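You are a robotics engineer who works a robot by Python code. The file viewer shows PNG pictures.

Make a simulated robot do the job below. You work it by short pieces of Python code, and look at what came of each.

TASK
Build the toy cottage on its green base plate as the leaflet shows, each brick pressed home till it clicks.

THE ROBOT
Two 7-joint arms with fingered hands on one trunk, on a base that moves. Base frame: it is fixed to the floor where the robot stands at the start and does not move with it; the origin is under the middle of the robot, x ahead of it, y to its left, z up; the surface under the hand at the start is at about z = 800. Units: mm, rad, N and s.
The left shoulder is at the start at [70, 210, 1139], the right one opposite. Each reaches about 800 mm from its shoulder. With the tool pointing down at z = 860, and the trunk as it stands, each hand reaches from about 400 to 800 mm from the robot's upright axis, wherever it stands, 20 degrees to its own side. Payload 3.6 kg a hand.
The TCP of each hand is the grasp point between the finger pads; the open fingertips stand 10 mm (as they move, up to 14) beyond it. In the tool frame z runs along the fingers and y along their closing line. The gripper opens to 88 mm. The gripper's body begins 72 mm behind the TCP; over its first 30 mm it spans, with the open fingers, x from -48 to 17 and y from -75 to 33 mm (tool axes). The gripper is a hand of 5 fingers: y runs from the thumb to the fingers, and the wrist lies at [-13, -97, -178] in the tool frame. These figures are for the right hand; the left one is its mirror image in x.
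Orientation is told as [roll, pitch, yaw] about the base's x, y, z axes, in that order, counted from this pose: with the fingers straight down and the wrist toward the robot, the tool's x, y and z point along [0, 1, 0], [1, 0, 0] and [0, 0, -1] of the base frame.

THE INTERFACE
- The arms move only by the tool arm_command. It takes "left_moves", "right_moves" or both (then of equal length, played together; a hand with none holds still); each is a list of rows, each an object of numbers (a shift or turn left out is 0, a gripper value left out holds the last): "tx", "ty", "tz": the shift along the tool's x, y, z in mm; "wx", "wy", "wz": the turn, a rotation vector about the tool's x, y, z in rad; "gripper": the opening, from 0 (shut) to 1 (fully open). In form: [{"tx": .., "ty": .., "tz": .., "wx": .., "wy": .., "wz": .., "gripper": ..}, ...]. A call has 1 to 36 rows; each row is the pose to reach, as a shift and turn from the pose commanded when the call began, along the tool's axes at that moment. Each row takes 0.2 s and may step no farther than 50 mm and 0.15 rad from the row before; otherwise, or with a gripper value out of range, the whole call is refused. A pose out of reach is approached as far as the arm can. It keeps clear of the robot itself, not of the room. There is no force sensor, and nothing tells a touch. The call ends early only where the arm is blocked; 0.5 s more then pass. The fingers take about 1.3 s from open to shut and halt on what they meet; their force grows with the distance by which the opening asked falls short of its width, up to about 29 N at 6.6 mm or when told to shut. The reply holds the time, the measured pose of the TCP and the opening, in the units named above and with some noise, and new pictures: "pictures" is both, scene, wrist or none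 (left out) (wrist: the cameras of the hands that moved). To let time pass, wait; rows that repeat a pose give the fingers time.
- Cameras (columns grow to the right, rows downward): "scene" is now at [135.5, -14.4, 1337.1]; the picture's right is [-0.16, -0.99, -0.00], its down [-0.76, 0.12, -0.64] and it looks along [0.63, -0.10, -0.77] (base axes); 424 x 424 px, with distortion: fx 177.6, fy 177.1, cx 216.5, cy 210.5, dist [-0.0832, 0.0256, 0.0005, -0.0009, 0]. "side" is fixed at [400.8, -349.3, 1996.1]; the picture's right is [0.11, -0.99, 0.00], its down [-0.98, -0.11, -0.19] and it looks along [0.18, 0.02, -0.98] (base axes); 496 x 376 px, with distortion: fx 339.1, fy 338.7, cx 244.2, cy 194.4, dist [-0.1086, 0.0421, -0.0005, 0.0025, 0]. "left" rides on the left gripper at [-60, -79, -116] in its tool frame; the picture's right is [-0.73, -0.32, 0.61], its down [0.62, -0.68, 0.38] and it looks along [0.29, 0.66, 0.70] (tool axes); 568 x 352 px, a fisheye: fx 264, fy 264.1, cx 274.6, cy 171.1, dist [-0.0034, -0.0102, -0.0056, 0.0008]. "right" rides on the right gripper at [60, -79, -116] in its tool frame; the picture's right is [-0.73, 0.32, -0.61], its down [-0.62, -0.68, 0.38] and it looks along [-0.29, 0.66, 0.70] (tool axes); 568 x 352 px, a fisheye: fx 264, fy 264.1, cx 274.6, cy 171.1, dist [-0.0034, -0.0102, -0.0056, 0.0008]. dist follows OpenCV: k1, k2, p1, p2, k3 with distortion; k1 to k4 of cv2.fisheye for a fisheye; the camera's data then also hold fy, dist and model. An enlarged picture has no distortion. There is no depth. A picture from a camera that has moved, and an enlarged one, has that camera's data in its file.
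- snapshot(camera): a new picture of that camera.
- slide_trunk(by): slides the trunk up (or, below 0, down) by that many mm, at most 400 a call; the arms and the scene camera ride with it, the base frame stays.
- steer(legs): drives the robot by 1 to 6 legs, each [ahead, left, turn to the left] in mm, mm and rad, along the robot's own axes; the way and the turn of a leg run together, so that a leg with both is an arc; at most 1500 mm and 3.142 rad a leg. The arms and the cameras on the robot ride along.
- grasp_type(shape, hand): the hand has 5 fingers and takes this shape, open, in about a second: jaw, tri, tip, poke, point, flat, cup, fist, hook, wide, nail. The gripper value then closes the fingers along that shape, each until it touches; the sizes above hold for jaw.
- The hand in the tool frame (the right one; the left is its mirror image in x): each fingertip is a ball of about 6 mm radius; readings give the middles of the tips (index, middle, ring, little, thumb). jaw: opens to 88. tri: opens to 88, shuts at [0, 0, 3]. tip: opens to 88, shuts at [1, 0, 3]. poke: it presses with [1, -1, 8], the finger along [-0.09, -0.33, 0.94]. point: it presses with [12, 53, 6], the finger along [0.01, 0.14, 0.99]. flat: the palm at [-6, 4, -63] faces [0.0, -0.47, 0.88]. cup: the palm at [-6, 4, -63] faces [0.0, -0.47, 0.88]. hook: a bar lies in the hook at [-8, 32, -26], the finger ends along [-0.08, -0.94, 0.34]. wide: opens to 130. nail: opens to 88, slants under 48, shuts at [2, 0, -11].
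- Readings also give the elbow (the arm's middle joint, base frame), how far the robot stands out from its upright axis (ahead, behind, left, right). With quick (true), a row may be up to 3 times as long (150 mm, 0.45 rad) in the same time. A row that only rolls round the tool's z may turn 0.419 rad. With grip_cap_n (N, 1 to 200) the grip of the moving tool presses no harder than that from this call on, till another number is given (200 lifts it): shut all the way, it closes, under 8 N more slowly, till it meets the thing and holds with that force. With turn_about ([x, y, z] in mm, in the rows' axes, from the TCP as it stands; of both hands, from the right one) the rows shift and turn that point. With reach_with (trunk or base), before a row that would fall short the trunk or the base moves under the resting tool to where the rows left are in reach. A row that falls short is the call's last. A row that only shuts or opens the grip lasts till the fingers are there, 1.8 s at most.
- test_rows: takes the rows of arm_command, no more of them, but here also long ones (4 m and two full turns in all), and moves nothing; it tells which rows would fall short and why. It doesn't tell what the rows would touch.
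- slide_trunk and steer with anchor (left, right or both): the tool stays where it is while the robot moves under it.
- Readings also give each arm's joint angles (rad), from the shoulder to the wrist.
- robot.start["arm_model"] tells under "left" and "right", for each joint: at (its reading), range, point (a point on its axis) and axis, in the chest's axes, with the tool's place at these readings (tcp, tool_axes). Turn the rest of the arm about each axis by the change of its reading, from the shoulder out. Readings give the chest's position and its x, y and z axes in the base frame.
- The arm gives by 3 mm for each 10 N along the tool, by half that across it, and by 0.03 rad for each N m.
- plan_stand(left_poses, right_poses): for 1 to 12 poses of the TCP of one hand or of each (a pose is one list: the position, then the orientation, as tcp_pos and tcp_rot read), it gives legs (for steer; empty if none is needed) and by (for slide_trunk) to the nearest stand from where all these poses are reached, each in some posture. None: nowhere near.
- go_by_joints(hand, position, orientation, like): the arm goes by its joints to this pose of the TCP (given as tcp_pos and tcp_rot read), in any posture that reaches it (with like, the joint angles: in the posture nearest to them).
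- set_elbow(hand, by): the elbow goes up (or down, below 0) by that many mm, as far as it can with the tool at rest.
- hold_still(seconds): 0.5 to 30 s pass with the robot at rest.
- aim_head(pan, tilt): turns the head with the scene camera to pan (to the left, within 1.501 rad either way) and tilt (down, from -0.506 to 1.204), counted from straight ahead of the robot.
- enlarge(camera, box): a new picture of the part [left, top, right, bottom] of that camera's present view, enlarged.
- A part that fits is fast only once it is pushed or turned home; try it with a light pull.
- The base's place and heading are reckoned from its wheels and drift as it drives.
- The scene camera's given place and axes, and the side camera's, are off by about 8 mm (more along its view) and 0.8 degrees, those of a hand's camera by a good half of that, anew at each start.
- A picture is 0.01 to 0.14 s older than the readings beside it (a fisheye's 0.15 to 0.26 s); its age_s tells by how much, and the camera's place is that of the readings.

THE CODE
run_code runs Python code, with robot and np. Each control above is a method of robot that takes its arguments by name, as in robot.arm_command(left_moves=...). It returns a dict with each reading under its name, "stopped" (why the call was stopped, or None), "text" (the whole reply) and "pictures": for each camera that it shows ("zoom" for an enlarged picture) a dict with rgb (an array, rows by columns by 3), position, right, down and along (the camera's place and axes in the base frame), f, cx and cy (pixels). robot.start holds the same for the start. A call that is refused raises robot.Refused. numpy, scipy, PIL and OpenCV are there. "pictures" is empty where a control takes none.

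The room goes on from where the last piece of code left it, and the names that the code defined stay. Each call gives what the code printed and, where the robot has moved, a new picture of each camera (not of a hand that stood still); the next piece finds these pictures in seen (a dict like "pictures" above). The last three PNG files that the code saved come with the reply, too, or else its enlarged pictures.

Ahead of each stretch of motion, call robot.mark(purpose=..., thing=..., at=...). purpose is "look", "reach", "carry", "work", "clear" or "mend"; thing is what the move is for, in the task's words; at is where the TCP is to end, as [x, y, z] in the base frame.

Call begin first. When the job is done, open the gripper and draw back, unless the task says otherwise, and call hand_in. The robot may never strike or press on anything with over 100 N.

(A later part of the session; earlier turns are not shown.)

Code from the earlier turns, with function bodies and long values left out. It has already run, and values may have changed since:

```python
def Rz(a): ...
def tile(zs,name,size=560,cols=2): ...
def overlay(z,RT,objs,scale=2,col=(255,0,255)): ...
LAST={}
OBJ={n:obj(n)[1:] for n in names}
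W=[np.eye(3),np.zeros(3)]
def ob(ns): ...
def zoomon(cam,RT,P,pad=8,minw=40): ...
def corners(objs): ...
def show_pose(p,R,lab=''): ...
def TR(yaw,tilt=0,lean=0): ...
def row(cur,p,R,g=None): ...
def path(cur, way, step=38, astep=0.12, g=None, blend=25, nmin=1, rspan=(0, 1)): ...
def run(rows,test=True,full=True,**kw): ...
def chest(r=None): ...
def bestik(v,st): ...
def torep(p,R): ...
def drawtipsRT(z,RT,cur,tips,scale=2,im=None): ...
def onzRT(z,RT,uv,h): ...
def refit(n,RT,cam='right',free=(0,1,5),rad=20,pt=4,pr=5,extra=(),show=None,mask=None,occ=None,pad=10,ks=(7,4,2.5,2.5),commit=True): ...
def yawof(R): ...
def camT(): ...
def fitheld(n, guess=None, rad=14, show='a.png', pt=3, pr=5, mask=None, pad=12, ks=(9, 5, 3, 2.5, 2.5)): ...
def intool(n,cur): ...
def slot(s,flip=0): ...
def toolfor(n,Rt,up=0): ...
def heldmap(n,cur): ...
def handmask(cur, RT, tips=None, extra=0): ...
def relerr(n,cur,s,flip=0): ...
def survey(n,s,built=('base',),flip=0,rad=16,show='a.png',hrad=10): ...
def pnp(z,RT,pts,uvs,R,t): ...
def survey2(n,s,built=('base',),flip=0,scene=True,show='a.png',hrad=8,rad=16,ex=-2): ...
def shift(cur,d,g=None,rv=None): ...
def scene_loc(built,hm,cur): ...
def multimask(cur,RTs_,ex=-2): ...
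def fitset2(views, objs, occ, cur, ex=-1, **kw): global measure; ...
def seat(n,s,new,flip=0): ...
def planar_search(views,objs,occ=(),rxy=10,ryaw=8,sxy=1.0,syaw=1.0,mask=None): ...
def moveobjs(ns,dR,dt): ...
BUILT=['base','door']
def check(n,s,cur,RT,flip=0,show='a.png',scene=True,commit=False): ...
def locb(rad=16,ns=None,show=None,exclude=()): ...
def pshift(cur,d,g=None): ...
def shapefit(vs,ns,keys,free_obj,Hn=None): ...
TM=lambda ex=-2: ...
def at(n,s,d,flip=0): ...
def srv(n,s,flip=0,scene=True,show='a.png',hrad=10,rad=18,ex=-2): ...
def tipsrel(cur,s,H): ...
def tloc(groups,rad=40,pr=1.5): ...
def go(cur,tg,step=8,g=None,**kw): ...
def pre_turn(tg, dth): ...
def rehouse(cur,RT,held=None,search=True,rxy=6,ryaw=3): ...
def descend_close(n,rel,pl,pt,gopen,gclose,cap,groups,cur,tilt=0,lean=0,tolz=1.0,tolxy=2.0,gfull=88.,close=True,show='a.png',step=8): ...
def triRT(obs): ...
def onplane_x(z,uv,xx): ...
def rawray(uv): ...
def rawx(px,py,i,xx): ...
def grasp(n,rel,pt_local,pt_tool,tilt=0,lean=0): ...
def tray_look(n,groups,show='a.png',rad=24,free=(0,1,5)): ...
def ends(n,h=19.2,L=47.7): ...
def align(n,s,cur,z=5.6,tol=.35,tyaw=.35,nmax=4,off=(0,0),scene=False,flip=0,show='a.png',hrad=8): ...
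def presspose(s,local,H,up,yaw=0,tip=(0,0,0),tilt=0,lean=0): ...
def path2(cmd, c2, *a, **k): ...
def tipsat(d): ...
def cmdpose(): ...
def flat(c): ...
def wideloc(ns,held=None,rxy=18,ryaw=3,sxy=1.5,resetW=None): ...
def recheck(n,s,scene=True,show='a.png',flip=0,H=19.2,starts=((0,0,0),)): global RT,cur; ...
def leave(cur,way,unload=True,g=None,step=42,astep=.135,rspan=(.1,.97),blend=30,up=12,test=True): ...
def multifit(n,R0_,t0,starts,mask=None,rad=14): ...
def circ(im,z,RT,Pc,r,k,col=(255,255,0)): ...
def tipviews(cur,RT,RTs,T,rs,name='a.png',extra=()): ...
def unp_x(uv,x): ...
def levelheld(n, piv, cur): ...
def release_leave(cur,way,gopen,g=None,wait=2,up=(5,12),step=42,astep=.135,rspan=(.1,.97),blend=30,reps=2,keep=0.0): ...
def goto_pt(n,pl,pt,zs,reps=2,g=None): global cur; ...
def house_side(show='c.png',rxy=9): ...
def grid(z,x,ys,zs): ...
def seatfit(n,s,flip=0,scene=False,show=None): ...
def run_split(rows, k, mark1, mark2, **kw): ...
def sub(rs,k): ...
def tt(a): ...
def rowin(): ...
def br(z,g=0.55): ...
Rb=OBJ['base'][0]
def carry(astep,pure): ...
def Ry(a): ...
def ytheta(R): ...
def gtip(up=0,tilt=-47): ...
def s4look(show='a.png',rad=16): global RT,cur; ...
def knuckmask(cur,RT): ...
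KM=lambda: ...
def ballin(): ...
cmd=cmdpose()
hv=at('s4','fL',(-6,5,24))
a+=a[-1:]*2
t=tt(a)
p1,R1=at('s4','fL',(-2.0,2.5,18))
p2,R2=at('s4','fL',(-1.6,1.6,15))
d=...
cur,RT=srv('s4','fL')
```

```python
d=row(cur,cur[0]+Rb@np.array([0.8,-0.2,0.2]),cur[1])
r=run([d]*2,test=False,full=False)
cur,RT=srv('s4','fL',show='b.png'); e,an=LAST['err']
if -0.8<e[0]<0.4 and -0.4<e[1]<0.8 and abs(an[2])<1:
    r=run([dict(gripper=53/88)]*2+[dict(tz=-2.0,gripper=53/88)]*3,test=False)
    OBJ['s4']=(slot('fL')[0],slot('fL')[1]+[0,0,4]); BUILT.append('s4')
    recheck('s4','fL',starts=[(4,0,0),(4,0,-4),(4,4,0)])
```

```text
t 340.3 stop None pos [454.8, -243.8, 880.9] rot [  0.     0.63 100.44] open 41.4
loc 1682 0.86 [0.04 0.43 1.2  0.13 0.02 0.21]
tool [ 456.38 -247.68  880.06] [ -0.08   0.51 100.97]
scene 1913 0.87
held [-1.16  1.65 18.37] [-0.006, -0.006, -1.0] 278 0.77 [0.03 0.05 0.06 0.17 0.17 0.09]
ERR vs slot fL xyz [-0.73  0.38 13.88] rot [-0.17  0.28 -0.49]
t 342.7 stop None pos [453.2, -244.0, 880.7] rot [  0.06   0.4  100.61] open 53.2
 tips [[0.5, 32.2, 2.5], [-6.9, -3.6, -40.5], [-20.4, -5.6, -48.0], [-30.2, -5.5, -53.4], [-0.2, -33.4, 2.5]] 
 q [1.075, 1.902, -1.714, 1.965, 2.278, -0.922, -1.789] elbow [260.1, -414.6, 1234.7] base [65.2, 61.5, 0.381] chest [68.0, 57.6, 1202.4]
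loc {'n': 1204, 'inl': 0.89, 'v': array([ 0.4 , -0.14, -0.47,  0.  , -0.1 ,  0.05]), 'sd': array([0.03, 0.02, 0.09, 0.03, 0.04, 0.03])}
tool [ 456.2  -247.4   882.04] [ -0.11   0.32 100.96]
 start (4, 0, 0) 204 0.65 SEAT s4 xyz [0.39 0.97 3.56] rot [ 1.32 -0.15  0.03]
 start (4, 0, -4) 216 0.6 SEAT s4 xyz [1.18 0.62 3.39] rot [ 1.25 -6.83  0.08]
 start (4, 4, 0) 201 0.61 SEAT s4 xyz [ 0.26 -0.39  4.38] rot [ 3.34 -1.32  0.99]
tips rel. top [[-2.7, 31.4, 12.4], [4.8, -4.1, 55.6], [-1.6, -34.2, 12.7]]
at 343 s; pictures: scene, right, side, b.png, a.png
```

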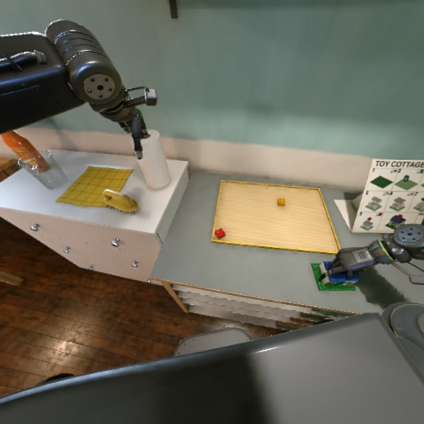

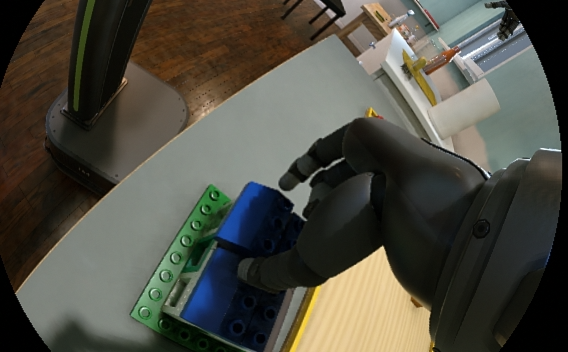

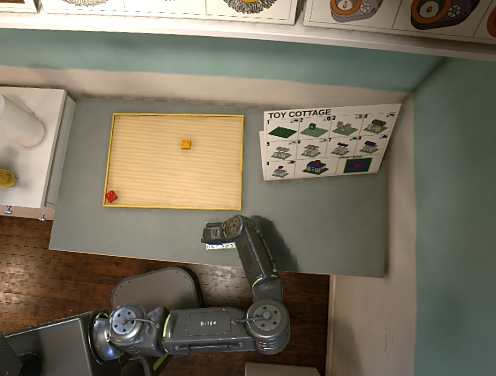

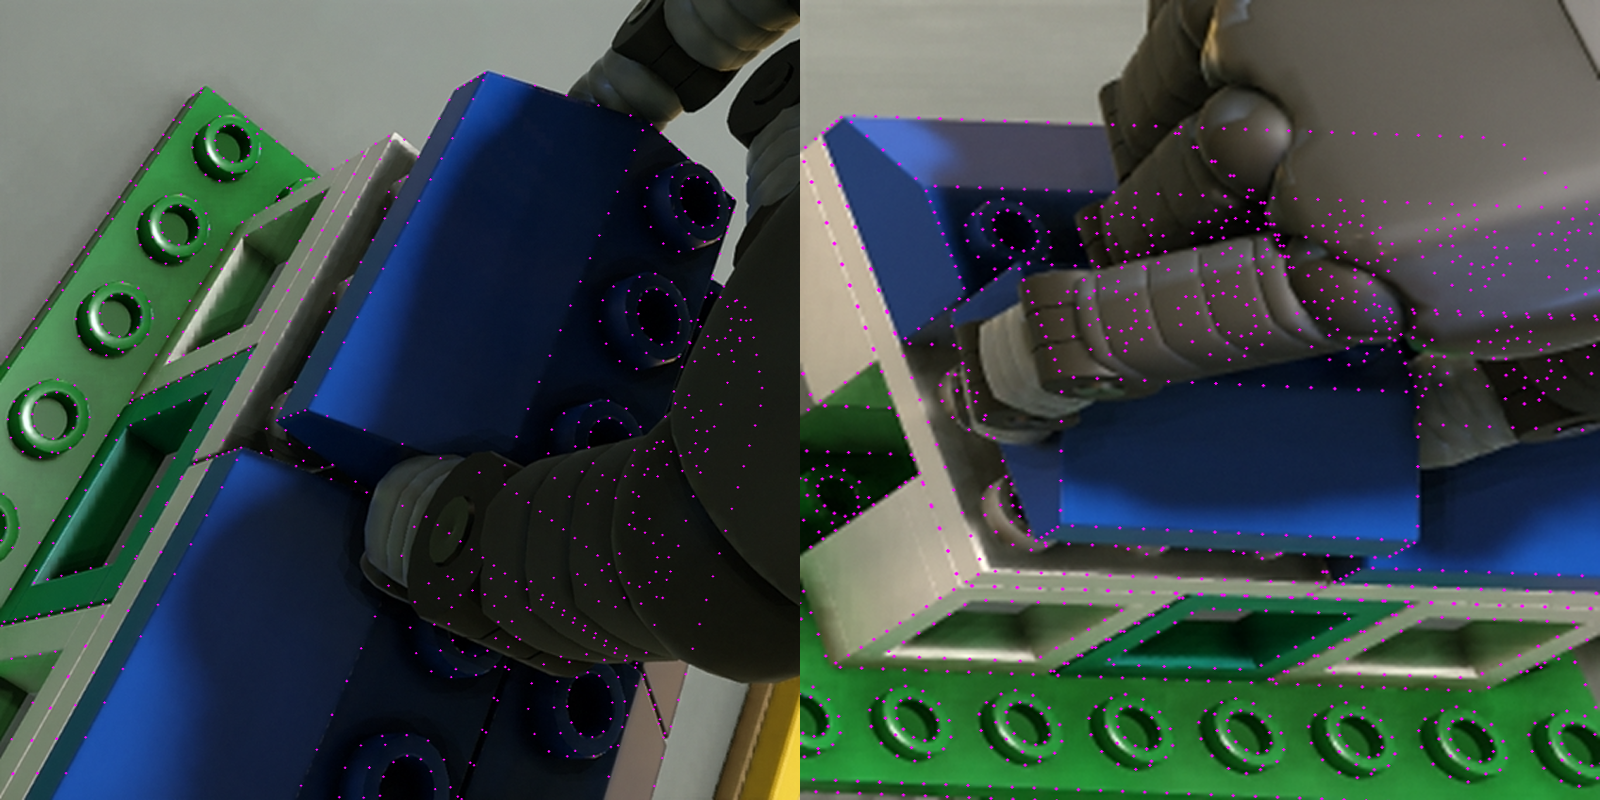

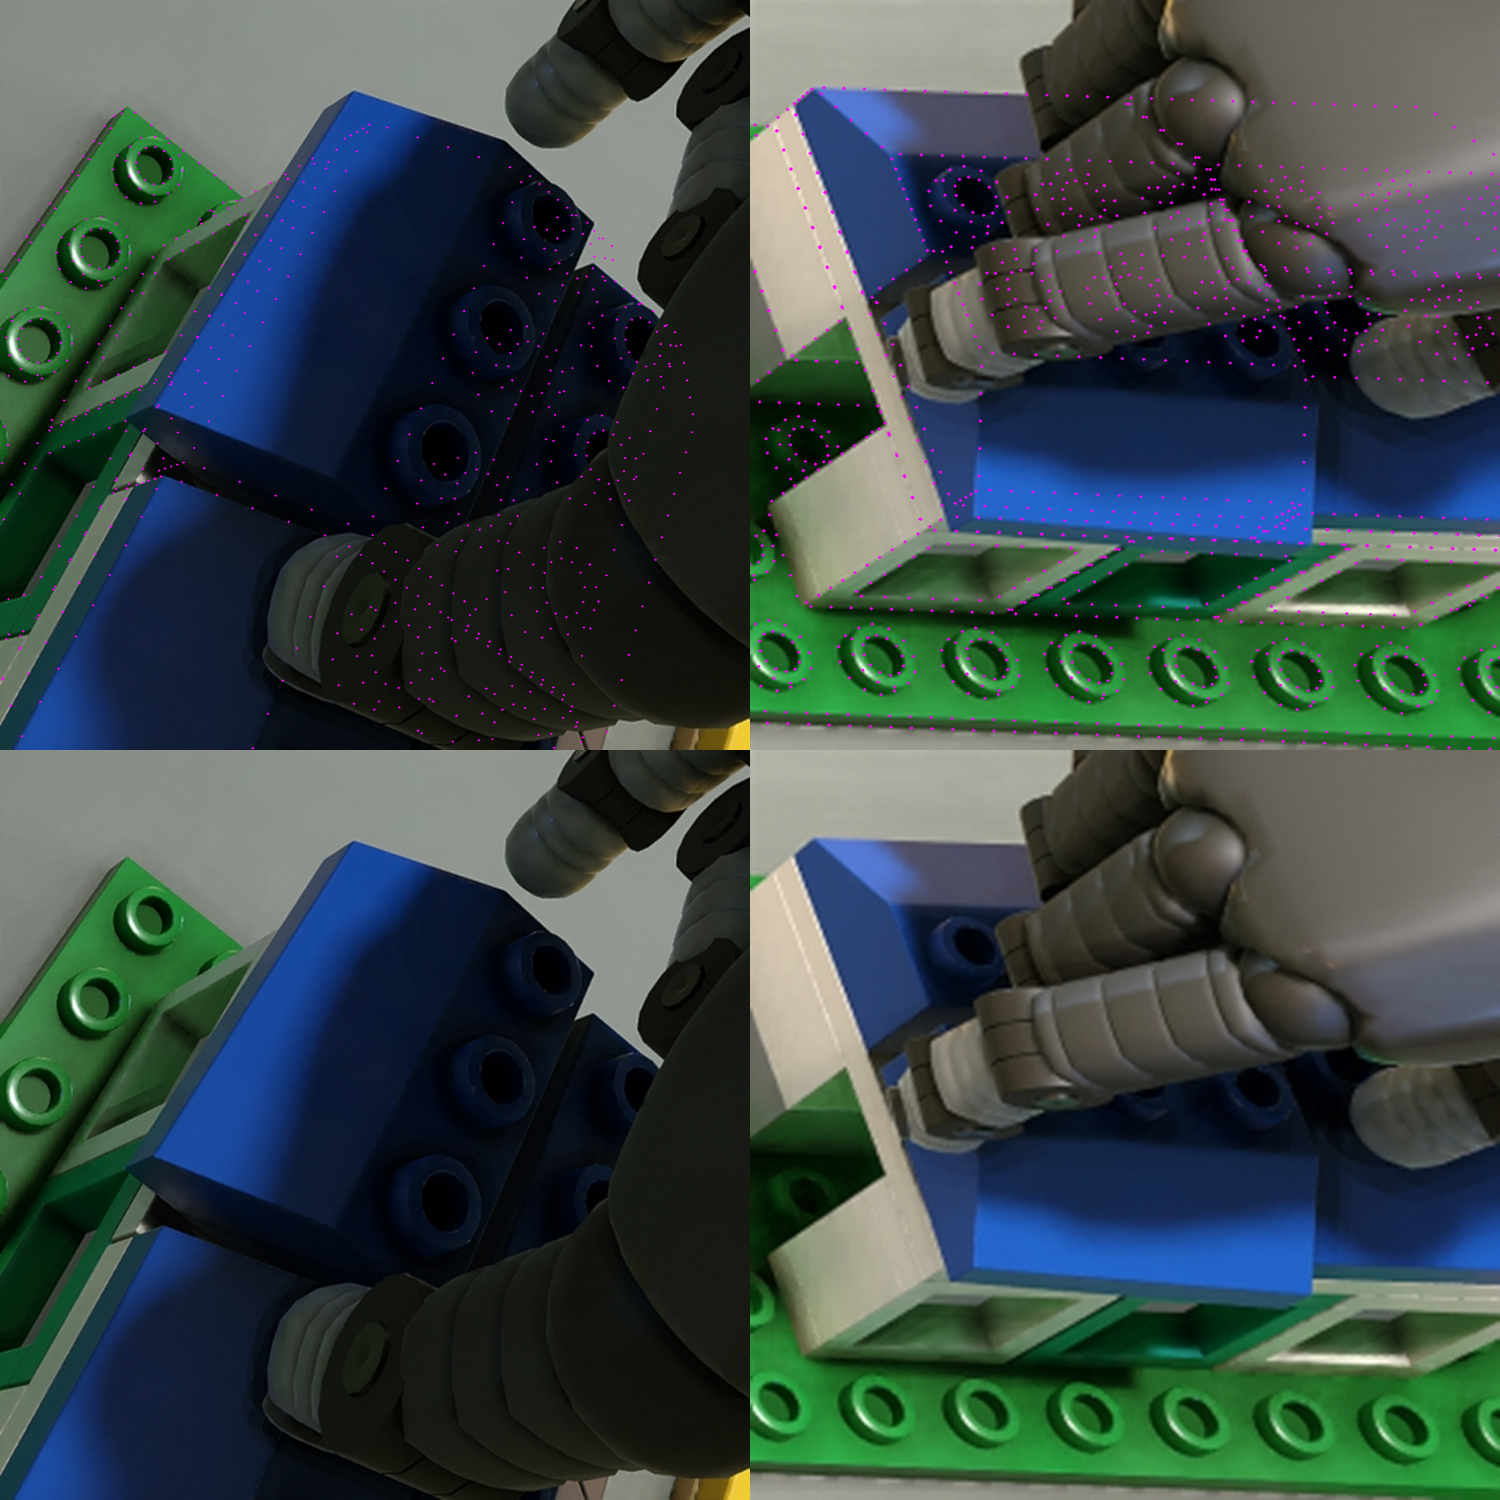

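```python
def s4fit(show='a.png',search=True,n='s4',s='fL',H=19.2):
    global cur,RT
    cur,RT=locb(exclude=[n]); oth=[m for m in BUILT if m!=n]; me=[(n,)+tuple(OBJ[n])]
    zh=zoomon('right',RT,corners(me),pad=16); RTs,zz,info=scene_loc(oth,me,cur)
    if search:
        dR,dt,v=planar_search([(zh,RT)],me,ob(oth),rxy=search if search is not True else 7,ryaw=4,sxy=.7,mask=knuckmask(cur,RT)); me=[(n,dR@me[0][1],dR@me[0][2]+dt)]; print('search',v)
    dR,dt,info=fitset2([(zh,RT),(zz,RTs)],me,ob(oth),cur,pt=2,pr=3,ks=(9,5,3,2.5,2.5)); OBJ[n]=(dR@me[0][1],dR@me[0][2]+dt); print(info['n'],info['inl'],end=' '); seat(n,s,OBJ[n])
    tile([overlay(zh,RT,ob(BUILT)),overlay(zz,RTs,ob(BUILT))],show,800); tipsrel(cur,s,H)
OBJ['s4']=(slot('fL')[0],slot('fL')[1]+Rb@[-3,0.5,4.2])
s4fit()
```

```text
loc {'n': 1206, 'inl': 0.89, 'v': array([ 0.  , -0.  , -0.01,  0.01, -0.01,  0.01]), 'sd': array([0.03, 0.02, 0.09, 0.03, 0.04, 0.03])}
tool [ 456.21 -247.38  882.05] [ -0.1    0.32 100.96]
search (np.float64(-2.0999999999999988), np.float64(1.4000000000000021), np.float64(-3.0))
351 0.81 SEAT s4 xyz [-4.72  2.23  4.07] rot [-0.22 -0.46 -2.78]
tips rel. top [[-2.7, 31.4, 12.4], [4.8, -4.1, 55.6], [-1.6, -34.2, 12.7]]
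at 343 s; pictures: a.png
```

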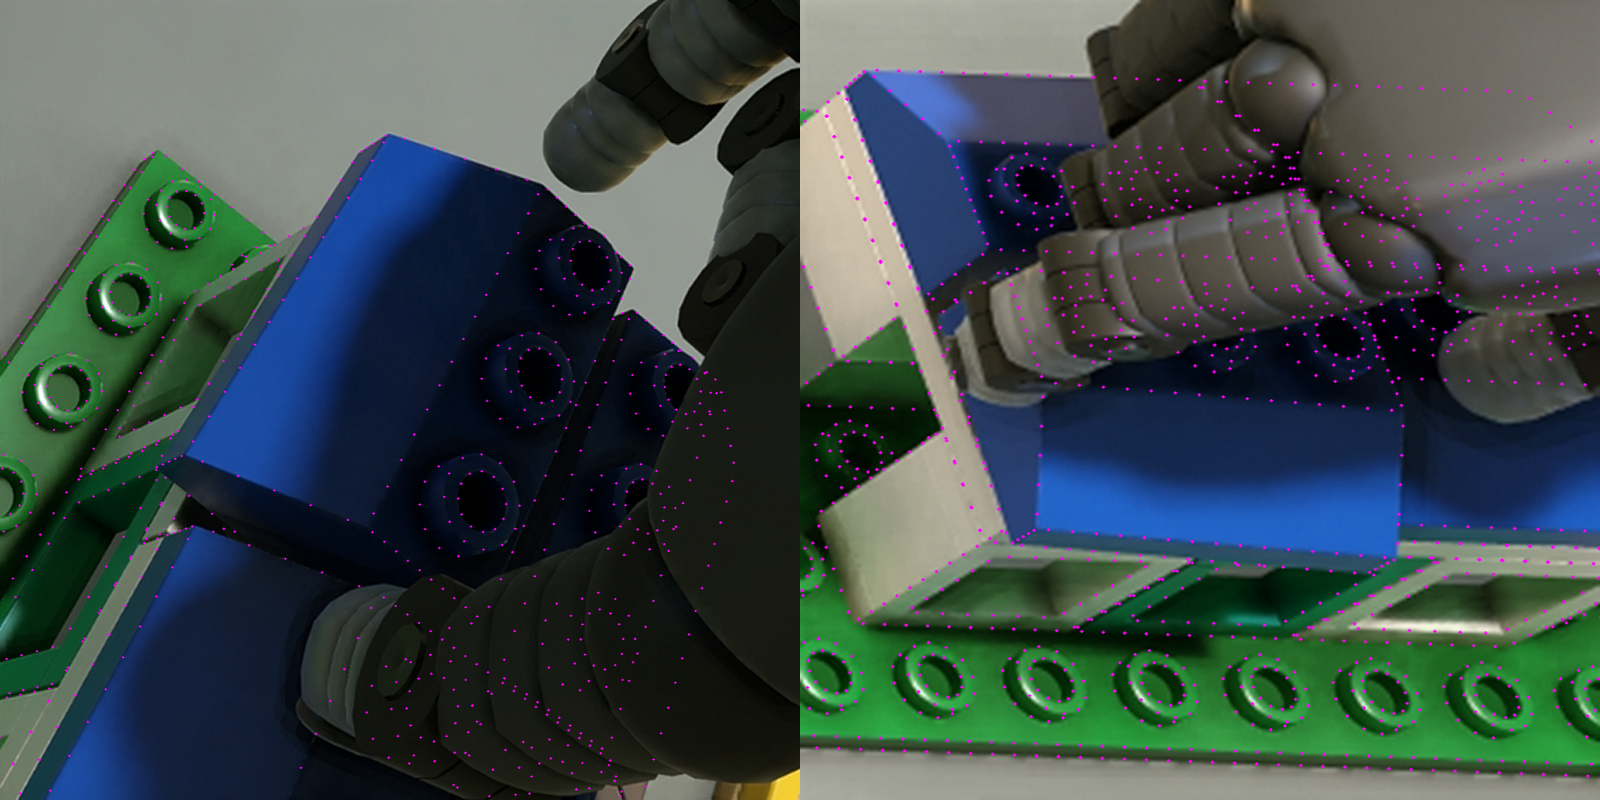

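```python
robot.mark(purpose='work',thing='blue roof slope',at=(W[0].T@(cur[0]+Rb@[0,1,-6]-W[1])).tolist())
Rt=TR(yawof(Rb)+90-1.0)
p1=cur[0]+Rb@np.array([-5.9,3.0,3.6])
rows=[row(cur,cur[0]+Rb@np.array([-3,1.5,3.0]),Rt),row(cur,p1,Rt),row(cur,p1,Rt),row(cur,p1,Rt,4/88),row(cur,p1,Rt,4/88)]
r=run(rows,test=False,grip_cap_n=200)
s4fit(search=False)
def ballrel(n='s4'):
    tips=np.array(LAST['r']['right_fingertips'])[[0,4]]+[0.3,0,3]; R_,t_=OBJ[n]; b_=(cur[0]+tips@cur[1].T-t_)@R_; print('balls in brick',b_.round(1).tolist()); return b_
ballrel()
```

```text
t 346.2 stop None pos [448.0, -241.9, 886.4] rot [ 0.17  0.23 99.18] open 3.9
 tips [[0.6, 7.4, 3.1], [-6.9, -2.4, -38.8], [-21.5, -6.4, -47.0], [-31.7, -7.3, -52.5], [0.0, -8.4, 3.2]] 
 q [1.07, 1.932, -1.712, 2.0, 2.276, -0.906, -1.765] elbow [251.6, -414.7, 1236.7] base [65.2, 61.5, 0.381] chest [68.0, 57.6, 1202.4]
loc {'n': 1291, 'inl': 0.89, 'v': array([ 0.27,  0.27, -0.66, -0.15,  0.07, -0.03]), 'sd': array([0.04, 0.02, 0.08, 0.03, 0.04, 0.03])}
tool [ 449.74 -245.67  886.32] [ 0.07  0.24 99.47]
226 0.77 SEAT s4 xyz [-4.76  2.16  4.25] rot [-0.3  -0.52 -2.89]
tips rel. top [[-8.5, 9.5, 16.2], [-1.2, -0.3, 58.1], [-8.2, -6.3, 16.2]]
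balls in brick [[4.2, -7.0, 28.2], [3.1, 8.8, 28.1]]
at 346 s; pictures: scene, right, side, a.png
```

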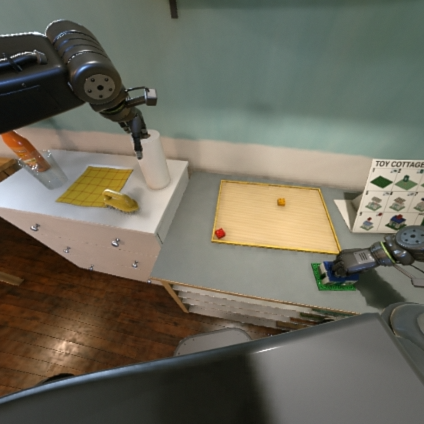

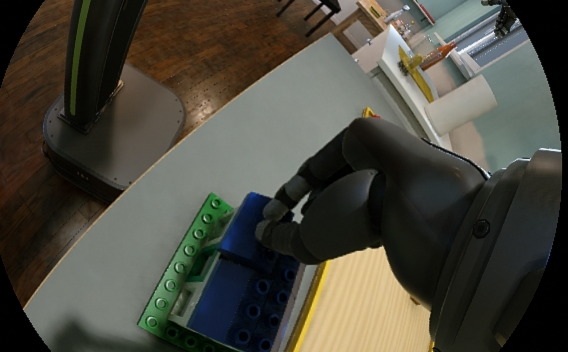

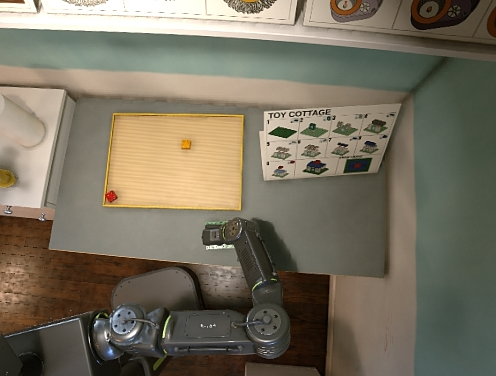

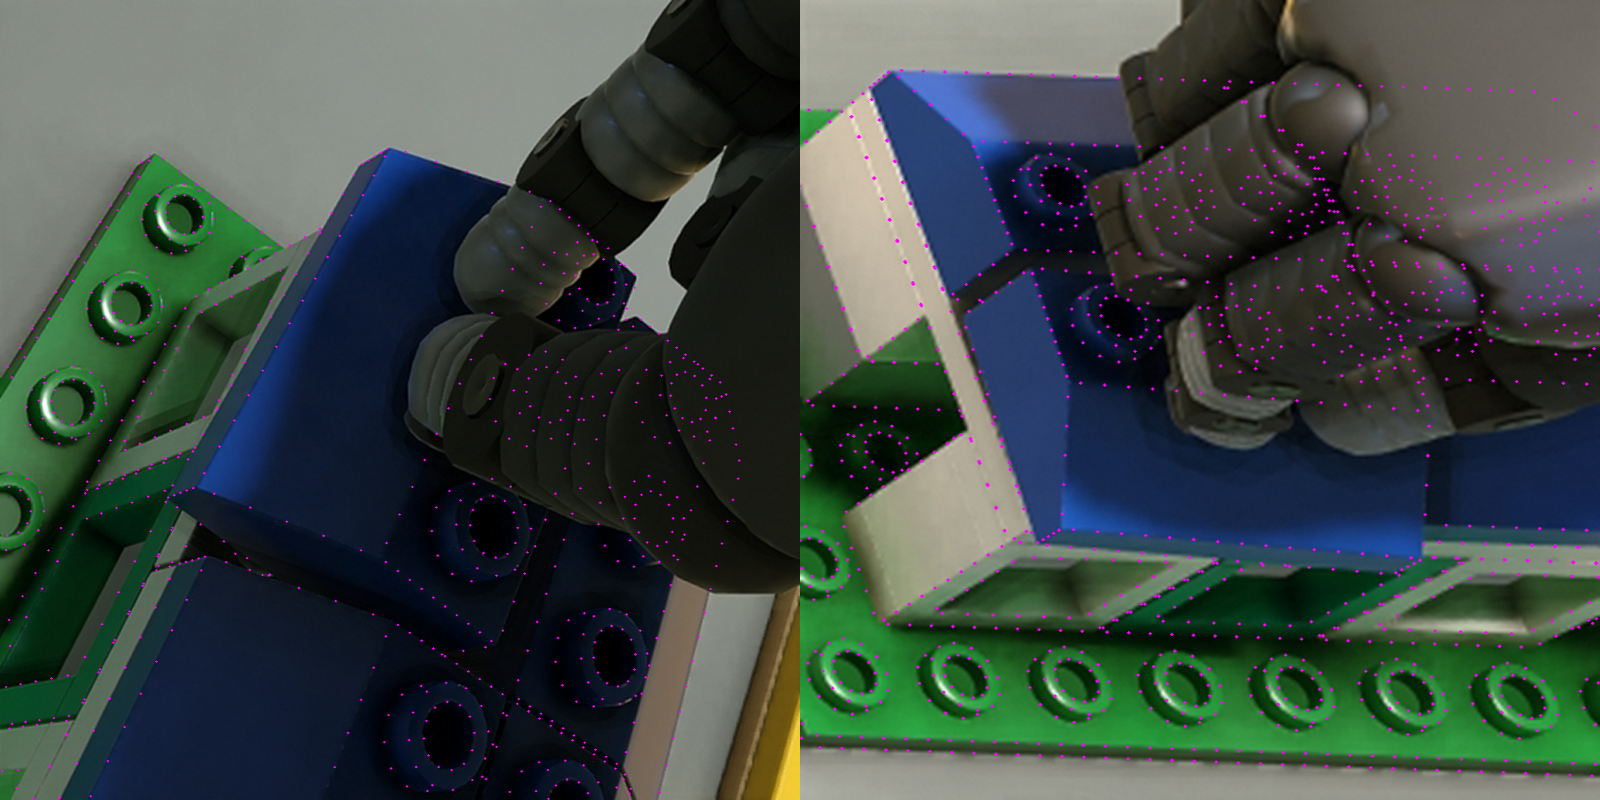

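```python
rows=[pshift(cur,d) for d in [(1.5,0.5,-1.0),(3.5,0.3,-1.3),(5.5,-0.6,-1.3),(7.5,-1.5,-1.3),(7.5,-1.5,-1.3),(7.5,-1.5,-1.3)]]
r=run(rows,test=False,full=False)
OBJ['s4']=(slot('fL')[0],slot('fL')[1]+Rb@[-2,1,4.2]); s4fit(search=3.5); ballrel()
```

```text
t 347.5 stop None pos [455.5, -240.4, 884.2] rot [ 0.29  0.23 99.18] open 3.8
loc {'n': 1332, 'inl': 0.89, 'v': array([ 0.88, -1.18,  0.35,  0.1 , -0.05,  0.15]), 'sd': array([0.03, 0.02, 0.08, 0.03, 0.04, 0.03])}
tool [ 456.87 -244.93  884.91] [ 0.09  0.24 99.49]
search (np.float64(0.7000000000000011), np.float64(0.7000000000000011), np.float64(-3.0))
214 0.86 SEAT s4 xyz [-0.76  1.71  4.09] rot [-0.34 -0.31 -3.05]
tips rel. top [[-1.4, 8.9, 14.8], [6.0, -0.9, 56.7], [-1.3, -6.0, 16.6]]
balls in brick [[1.2, -7.0, 27.0], [0.2, 7.9, 28.6]]
at 348 s; pictures: scene, right, side, a.png
```

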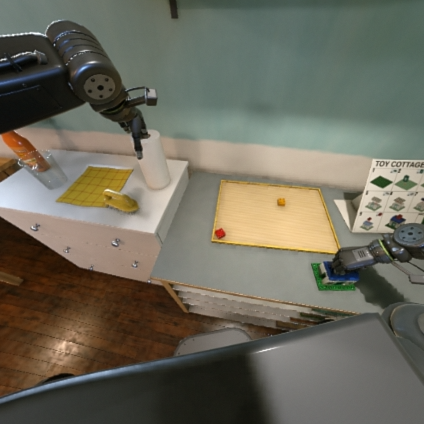

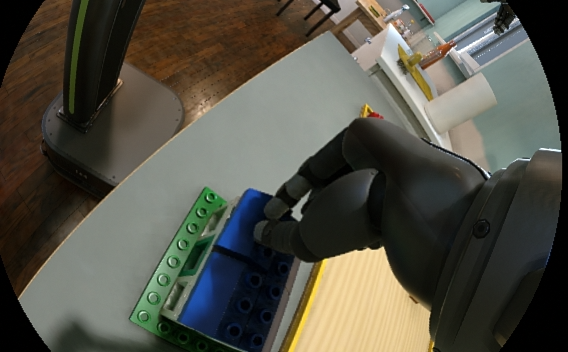

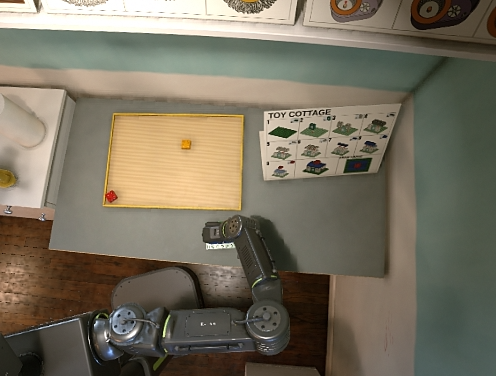

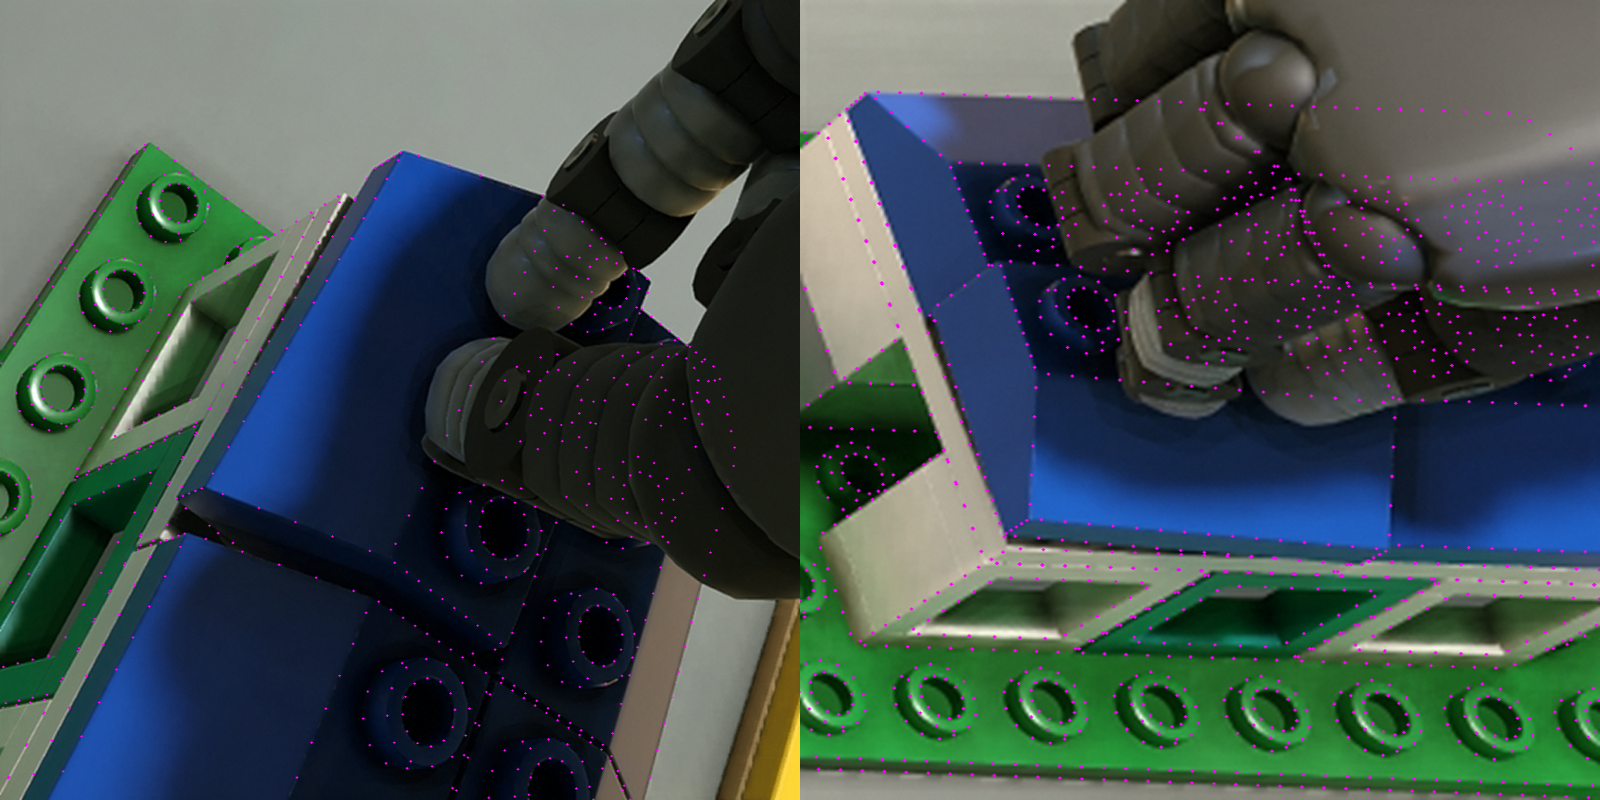

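```python
rows=[row(cur,cur[0]+Rb@(np.array([1.2,-2.4,-0.3])*s),Rz(np.radians(3.0*s))@cur[1]) for s in (.35,.7,1,1,1)]
r=run(rows,test=False,full=True)
OBJ['s4']=(Rz(np.radians(-1.5))@slot('fL')[0],slot('fL')[1]+Rb@[-0.3,0.7,4.0]); s4fit(search=2.1); ballrel()
```

```text
t 348.7 stop None pos [457.6, -243.7, 884.2] rot [  0.29   0.17 101.99] open 4.9
 tips [[0.6, 7.4, 3.1], [-6.9, -2.4, -38.8], [-21.5, -6.4, -47.0], [-31.7, -7.3, -52.5], [-0.1, -8.7, 2.0]] 
 q [1.077, 1.887, -1.698, 1.948, 2.279, -0.956, -1.798] elbow [262.9, -413.0, 1232.3] base [65.2, 61.5, 0.381] chest [67.9, 57.8, 1202.4]
loc {'n': 1338, 'inl': 0.9, 'v': array([ 0.11,  0.35, -0.73,  0.07, -0.04,  0.07]), 'sd': array([0.03, 0.02, 0.08, 0.03, 0.04, 0.03])}
tool [ 458.82 -246.14  884.96] [  0.2    0.08 102.42]
search (np.float64(0.6999999999999997), np.float64(-4.440892098500626e-16), np.float64(2.0))
208 0.63 SEAT s4 xyz [-0.22  0.32  4.16] rot [-0.15  1.31  0.34]
tips rel. top [[-0.1, 7.3, 14.9], [7.9, -2.2, 56.7], [1.1, -8.7, 16.0]]
balls in brick [[0.7, -6.9, 26.9], [-0.4, 9.2, 28.0]]
at 349 s; pictures: scene, right, side, a.png
```

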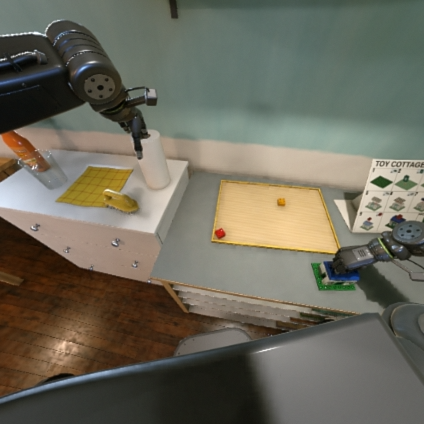

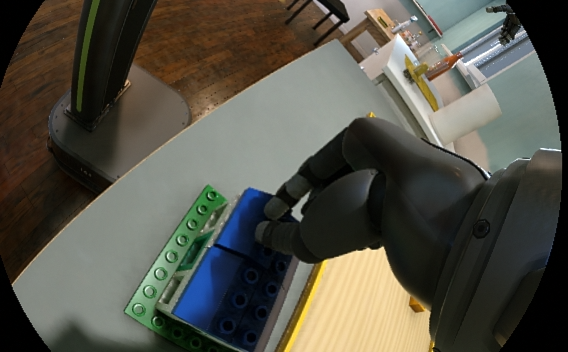

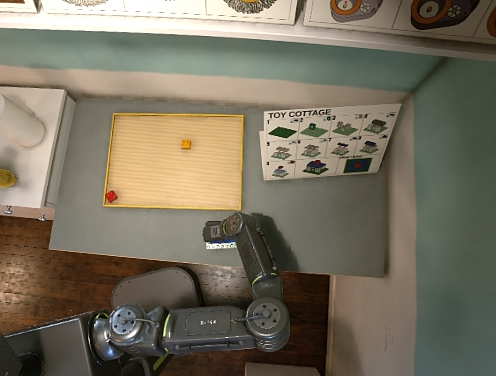

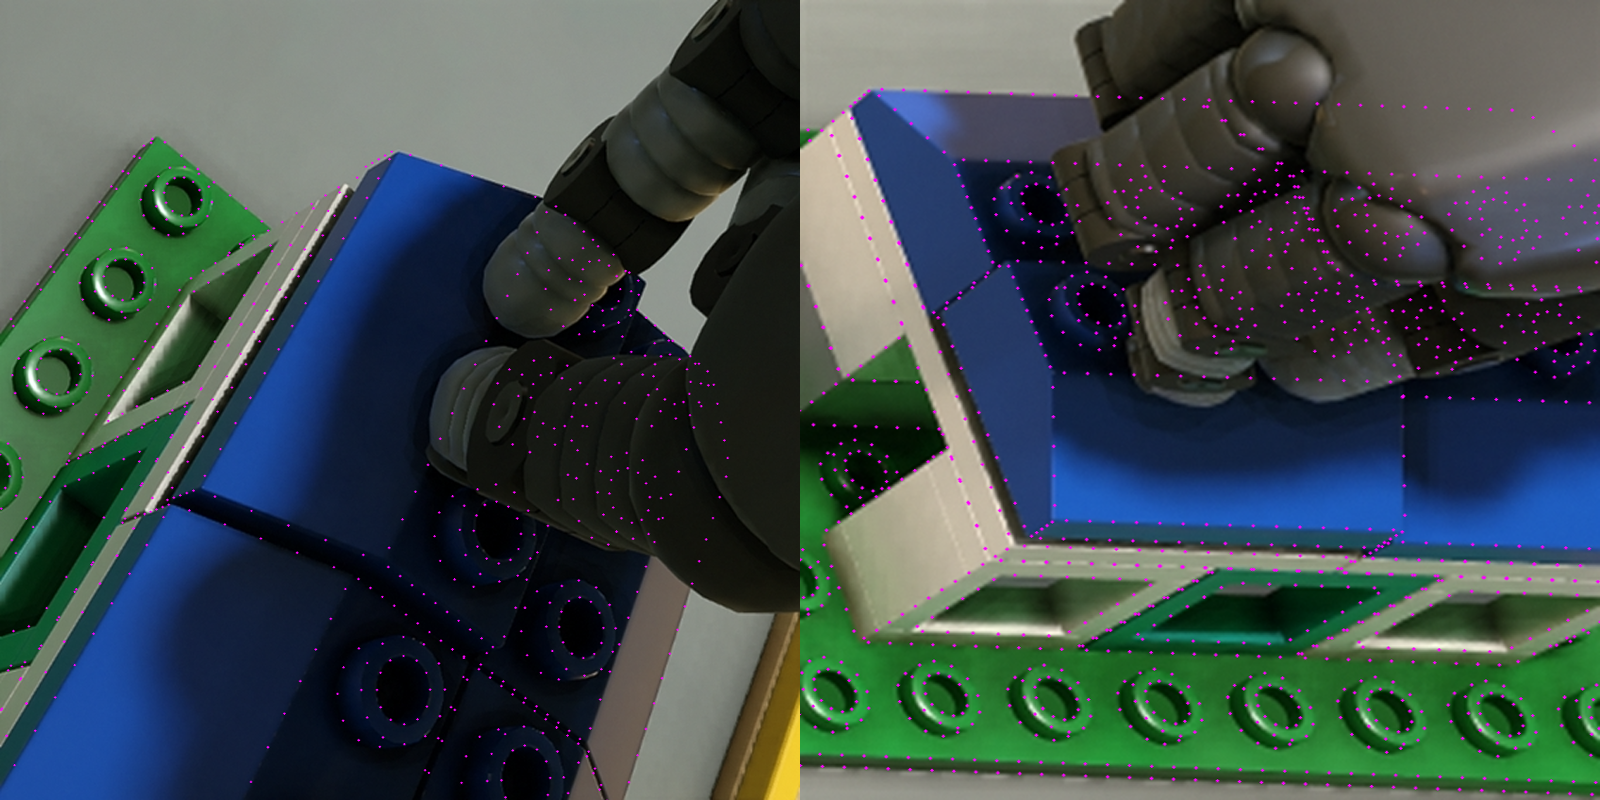

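```python
def fine(n='s4',s='fL',starts=((0,0,4,0),(0.3,0,3.6,-.7),(0,0.4,4,-1)),show='a.png',H=19.2):
    global cur,RT
    cur,RT=locb(exclude=[n]); oth=[m for m in BUILT if m!=n]; Rs,ts=slot(s); me=[(n,Rs,ts+[0,0,3])]
    zh=zoomon('right',RT,corners(me),pad=10); RTs,zz,info=scene_loc(oth,me,cur); best=None
    for x_,y_,z_,a_ in starts:
        m=[(n,Rz(np.radians(a_))@Rs,ts+OBJ['base'][0]@[x_,y_,z_])]
        dR,dt,info=fitset2([(zh,RT),(zz,RTs)],m,ob(oth),cur,pt=2,pr=2,ks=(7,5,3,2.5,2.5)); new=(dR@m[0][1],dR@m[0][2]+dt); print(info['n'],info['inl'],end=' '); seat(n,s,new)
        if best is None or info['inl']>best[0]: best=(info['inl'],new)
    OBJ[n]=best[1]; tile([overlay(zh,RT,ob(BUILT)),overlay(zz,RTs,ob(BUILT))],show,900); tipsrel(cur,s,H)
fine(); show_pose(*cmdpose(),'cmd')
```

```text
loc {'n': 1335, 'inl': 0.89, 'v': array([ 0.01,  0.  ,  0.02,  0.01,  0.  , -0.01]), 'sd': array([0.03, 0.02, 0.08, 0.03, 0.04, 0.03])}
tool [ 458.81 -246.14  884.93] [  0.2    0.1  102.43]
196 0.76 SEAT s4 xyz [-0.28  0.4   4.16] rot [-0.19  0.89 -0.07]
198 0.71 SEAT s4 xyz [0.   0.03 3.64] rot [-0.25  0.52 -0.2 ]
193 0.75 SEAT s4 xyz [-0.48  0.39  4.18] rot [-0.27  1.31 -0.33]
tips rel. top [[-0.1, 7.3, 14.8], [7.9, -2.1, 56.7], [1.1, -8.7, 15.9]]
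cmd [ 456.32 -245.94  884.04] [  0.17   0.12 102.53]
at 349 s; pictures: scene, side, a.png
```

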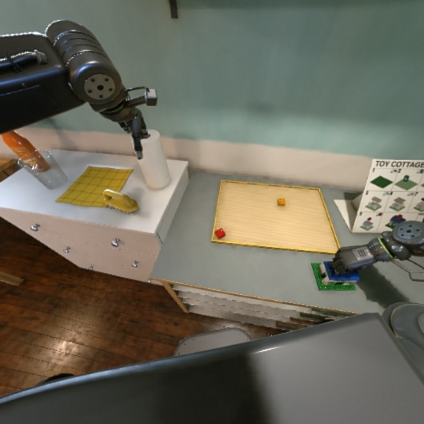

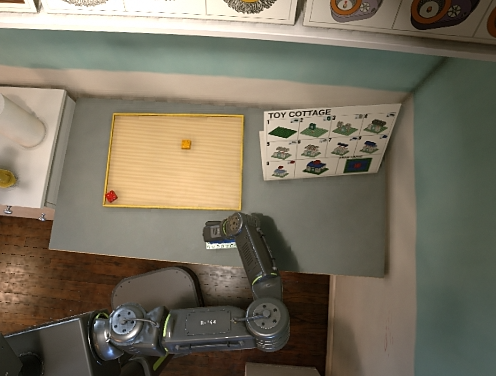

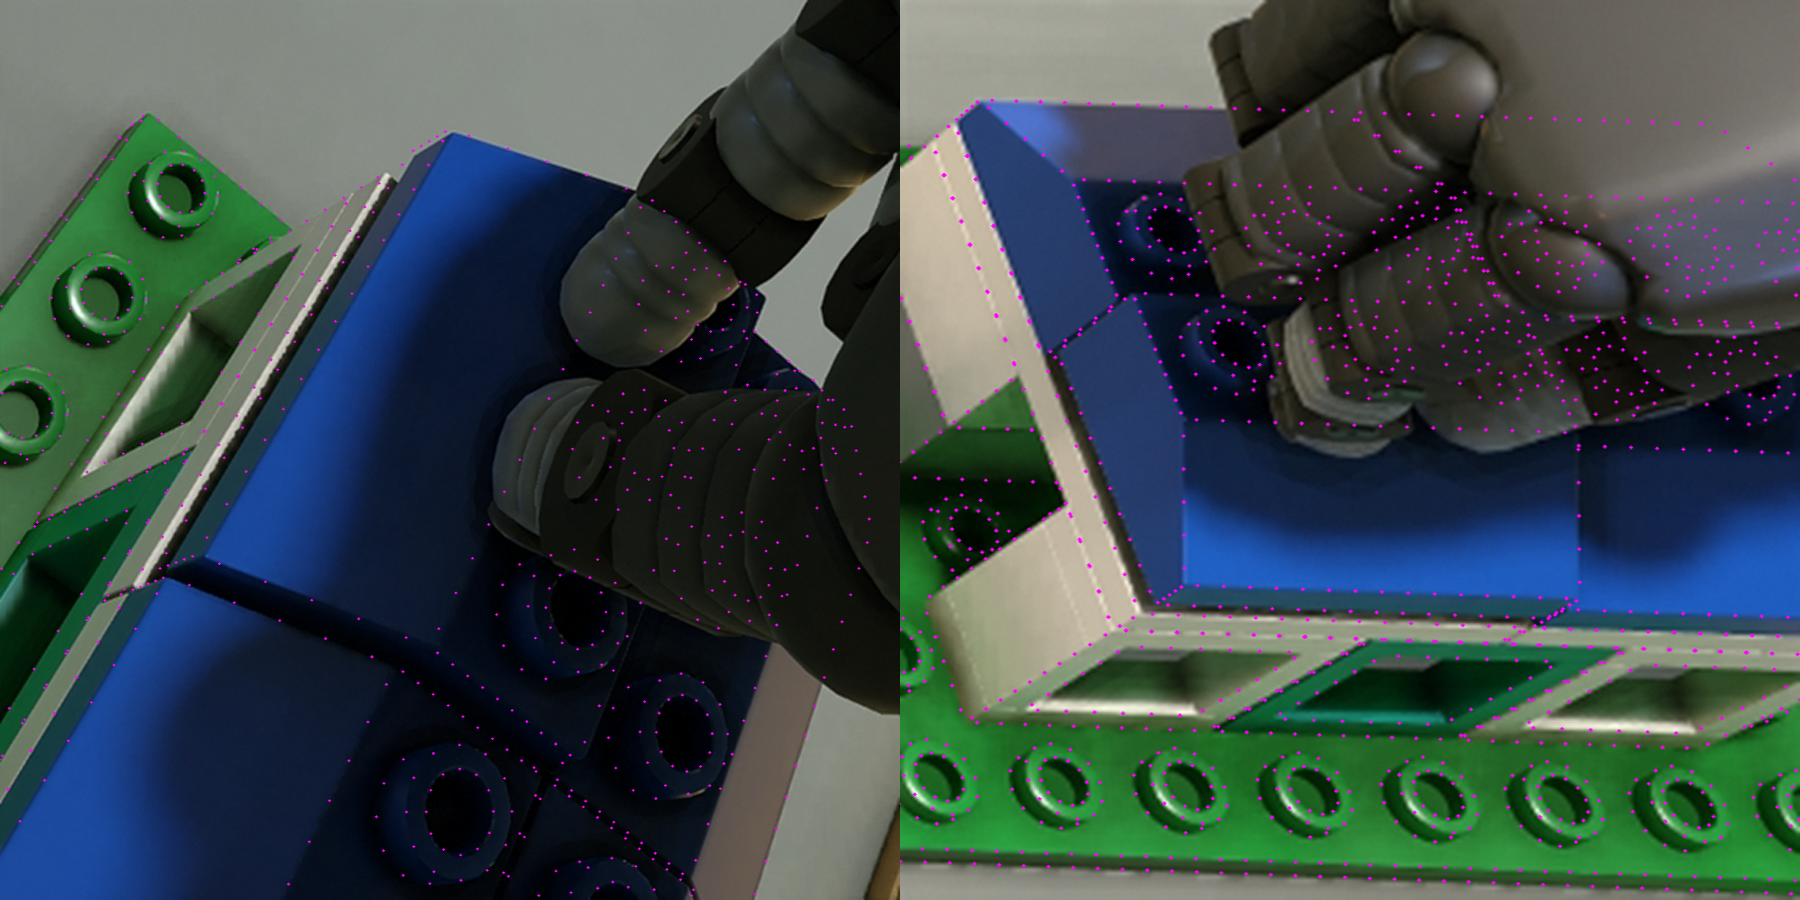

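```python
rows=[pshift(cur,(-0.03*d,-0.02*d,-d)) for d in (1.5,3.5,6,8.5,11,11,11)]
r=run(rows,test=False,full=True)
fine(starts=((0,0,0,0),(0,0,1.5,0),(0,0,3,0)))
```

```text
t 350.7 stop None pos [456.9, -243.2, 879.7] rot [  0.17   0.46 102.04] open 3.6
 tips [[1.2, 6.4, 2.8], [-6.9, -2.4, -38.8], [-21.5, -6.4, -47.0], [-31.7, -7.3, -52.5], [-1.1, -9.1, 2.0]] 
 q [1.07, 1.88, -1.707, 1.944, 2.276, -0.941, -1.803] elbow [264.6, -416.2, 1229.6] base [65.2, 61.4, 0.381] chest [67.8, 59.3, 1203.3]
loc {'n': 1315, 'inl': 0.89, 'v': array([-1.64,  0.78,  1.04,  0.03,  0.04, -0.03]), 'sd': array([0.03, 0.02, 0.08, 0.03, 0.04, 0.03])}
tool [ 457.94 -246.19  880.71] [  0.03   0.5  102.43]
215 0.86 SEAT s4 xyz [ 0.05 -0.01  0.04] rot [-0.16 -0.43  0.01]
215 0.86 SEAT s4 xyz [ 0.05 -0.01  0.04] rot [-0.16 -0.42  0.01]
215 0.86 SEAT s4 xyz [ 0.05 -0.01  0.04] rot [-0.16 -0.43  0.01]
tips rel. top [[-1.5, 6.4, 10.9], [6.9, -1.8, 52.5], [1.3, -9.0, 11.8]]
at 351 s; pictures: scene, right, side, a.png
```

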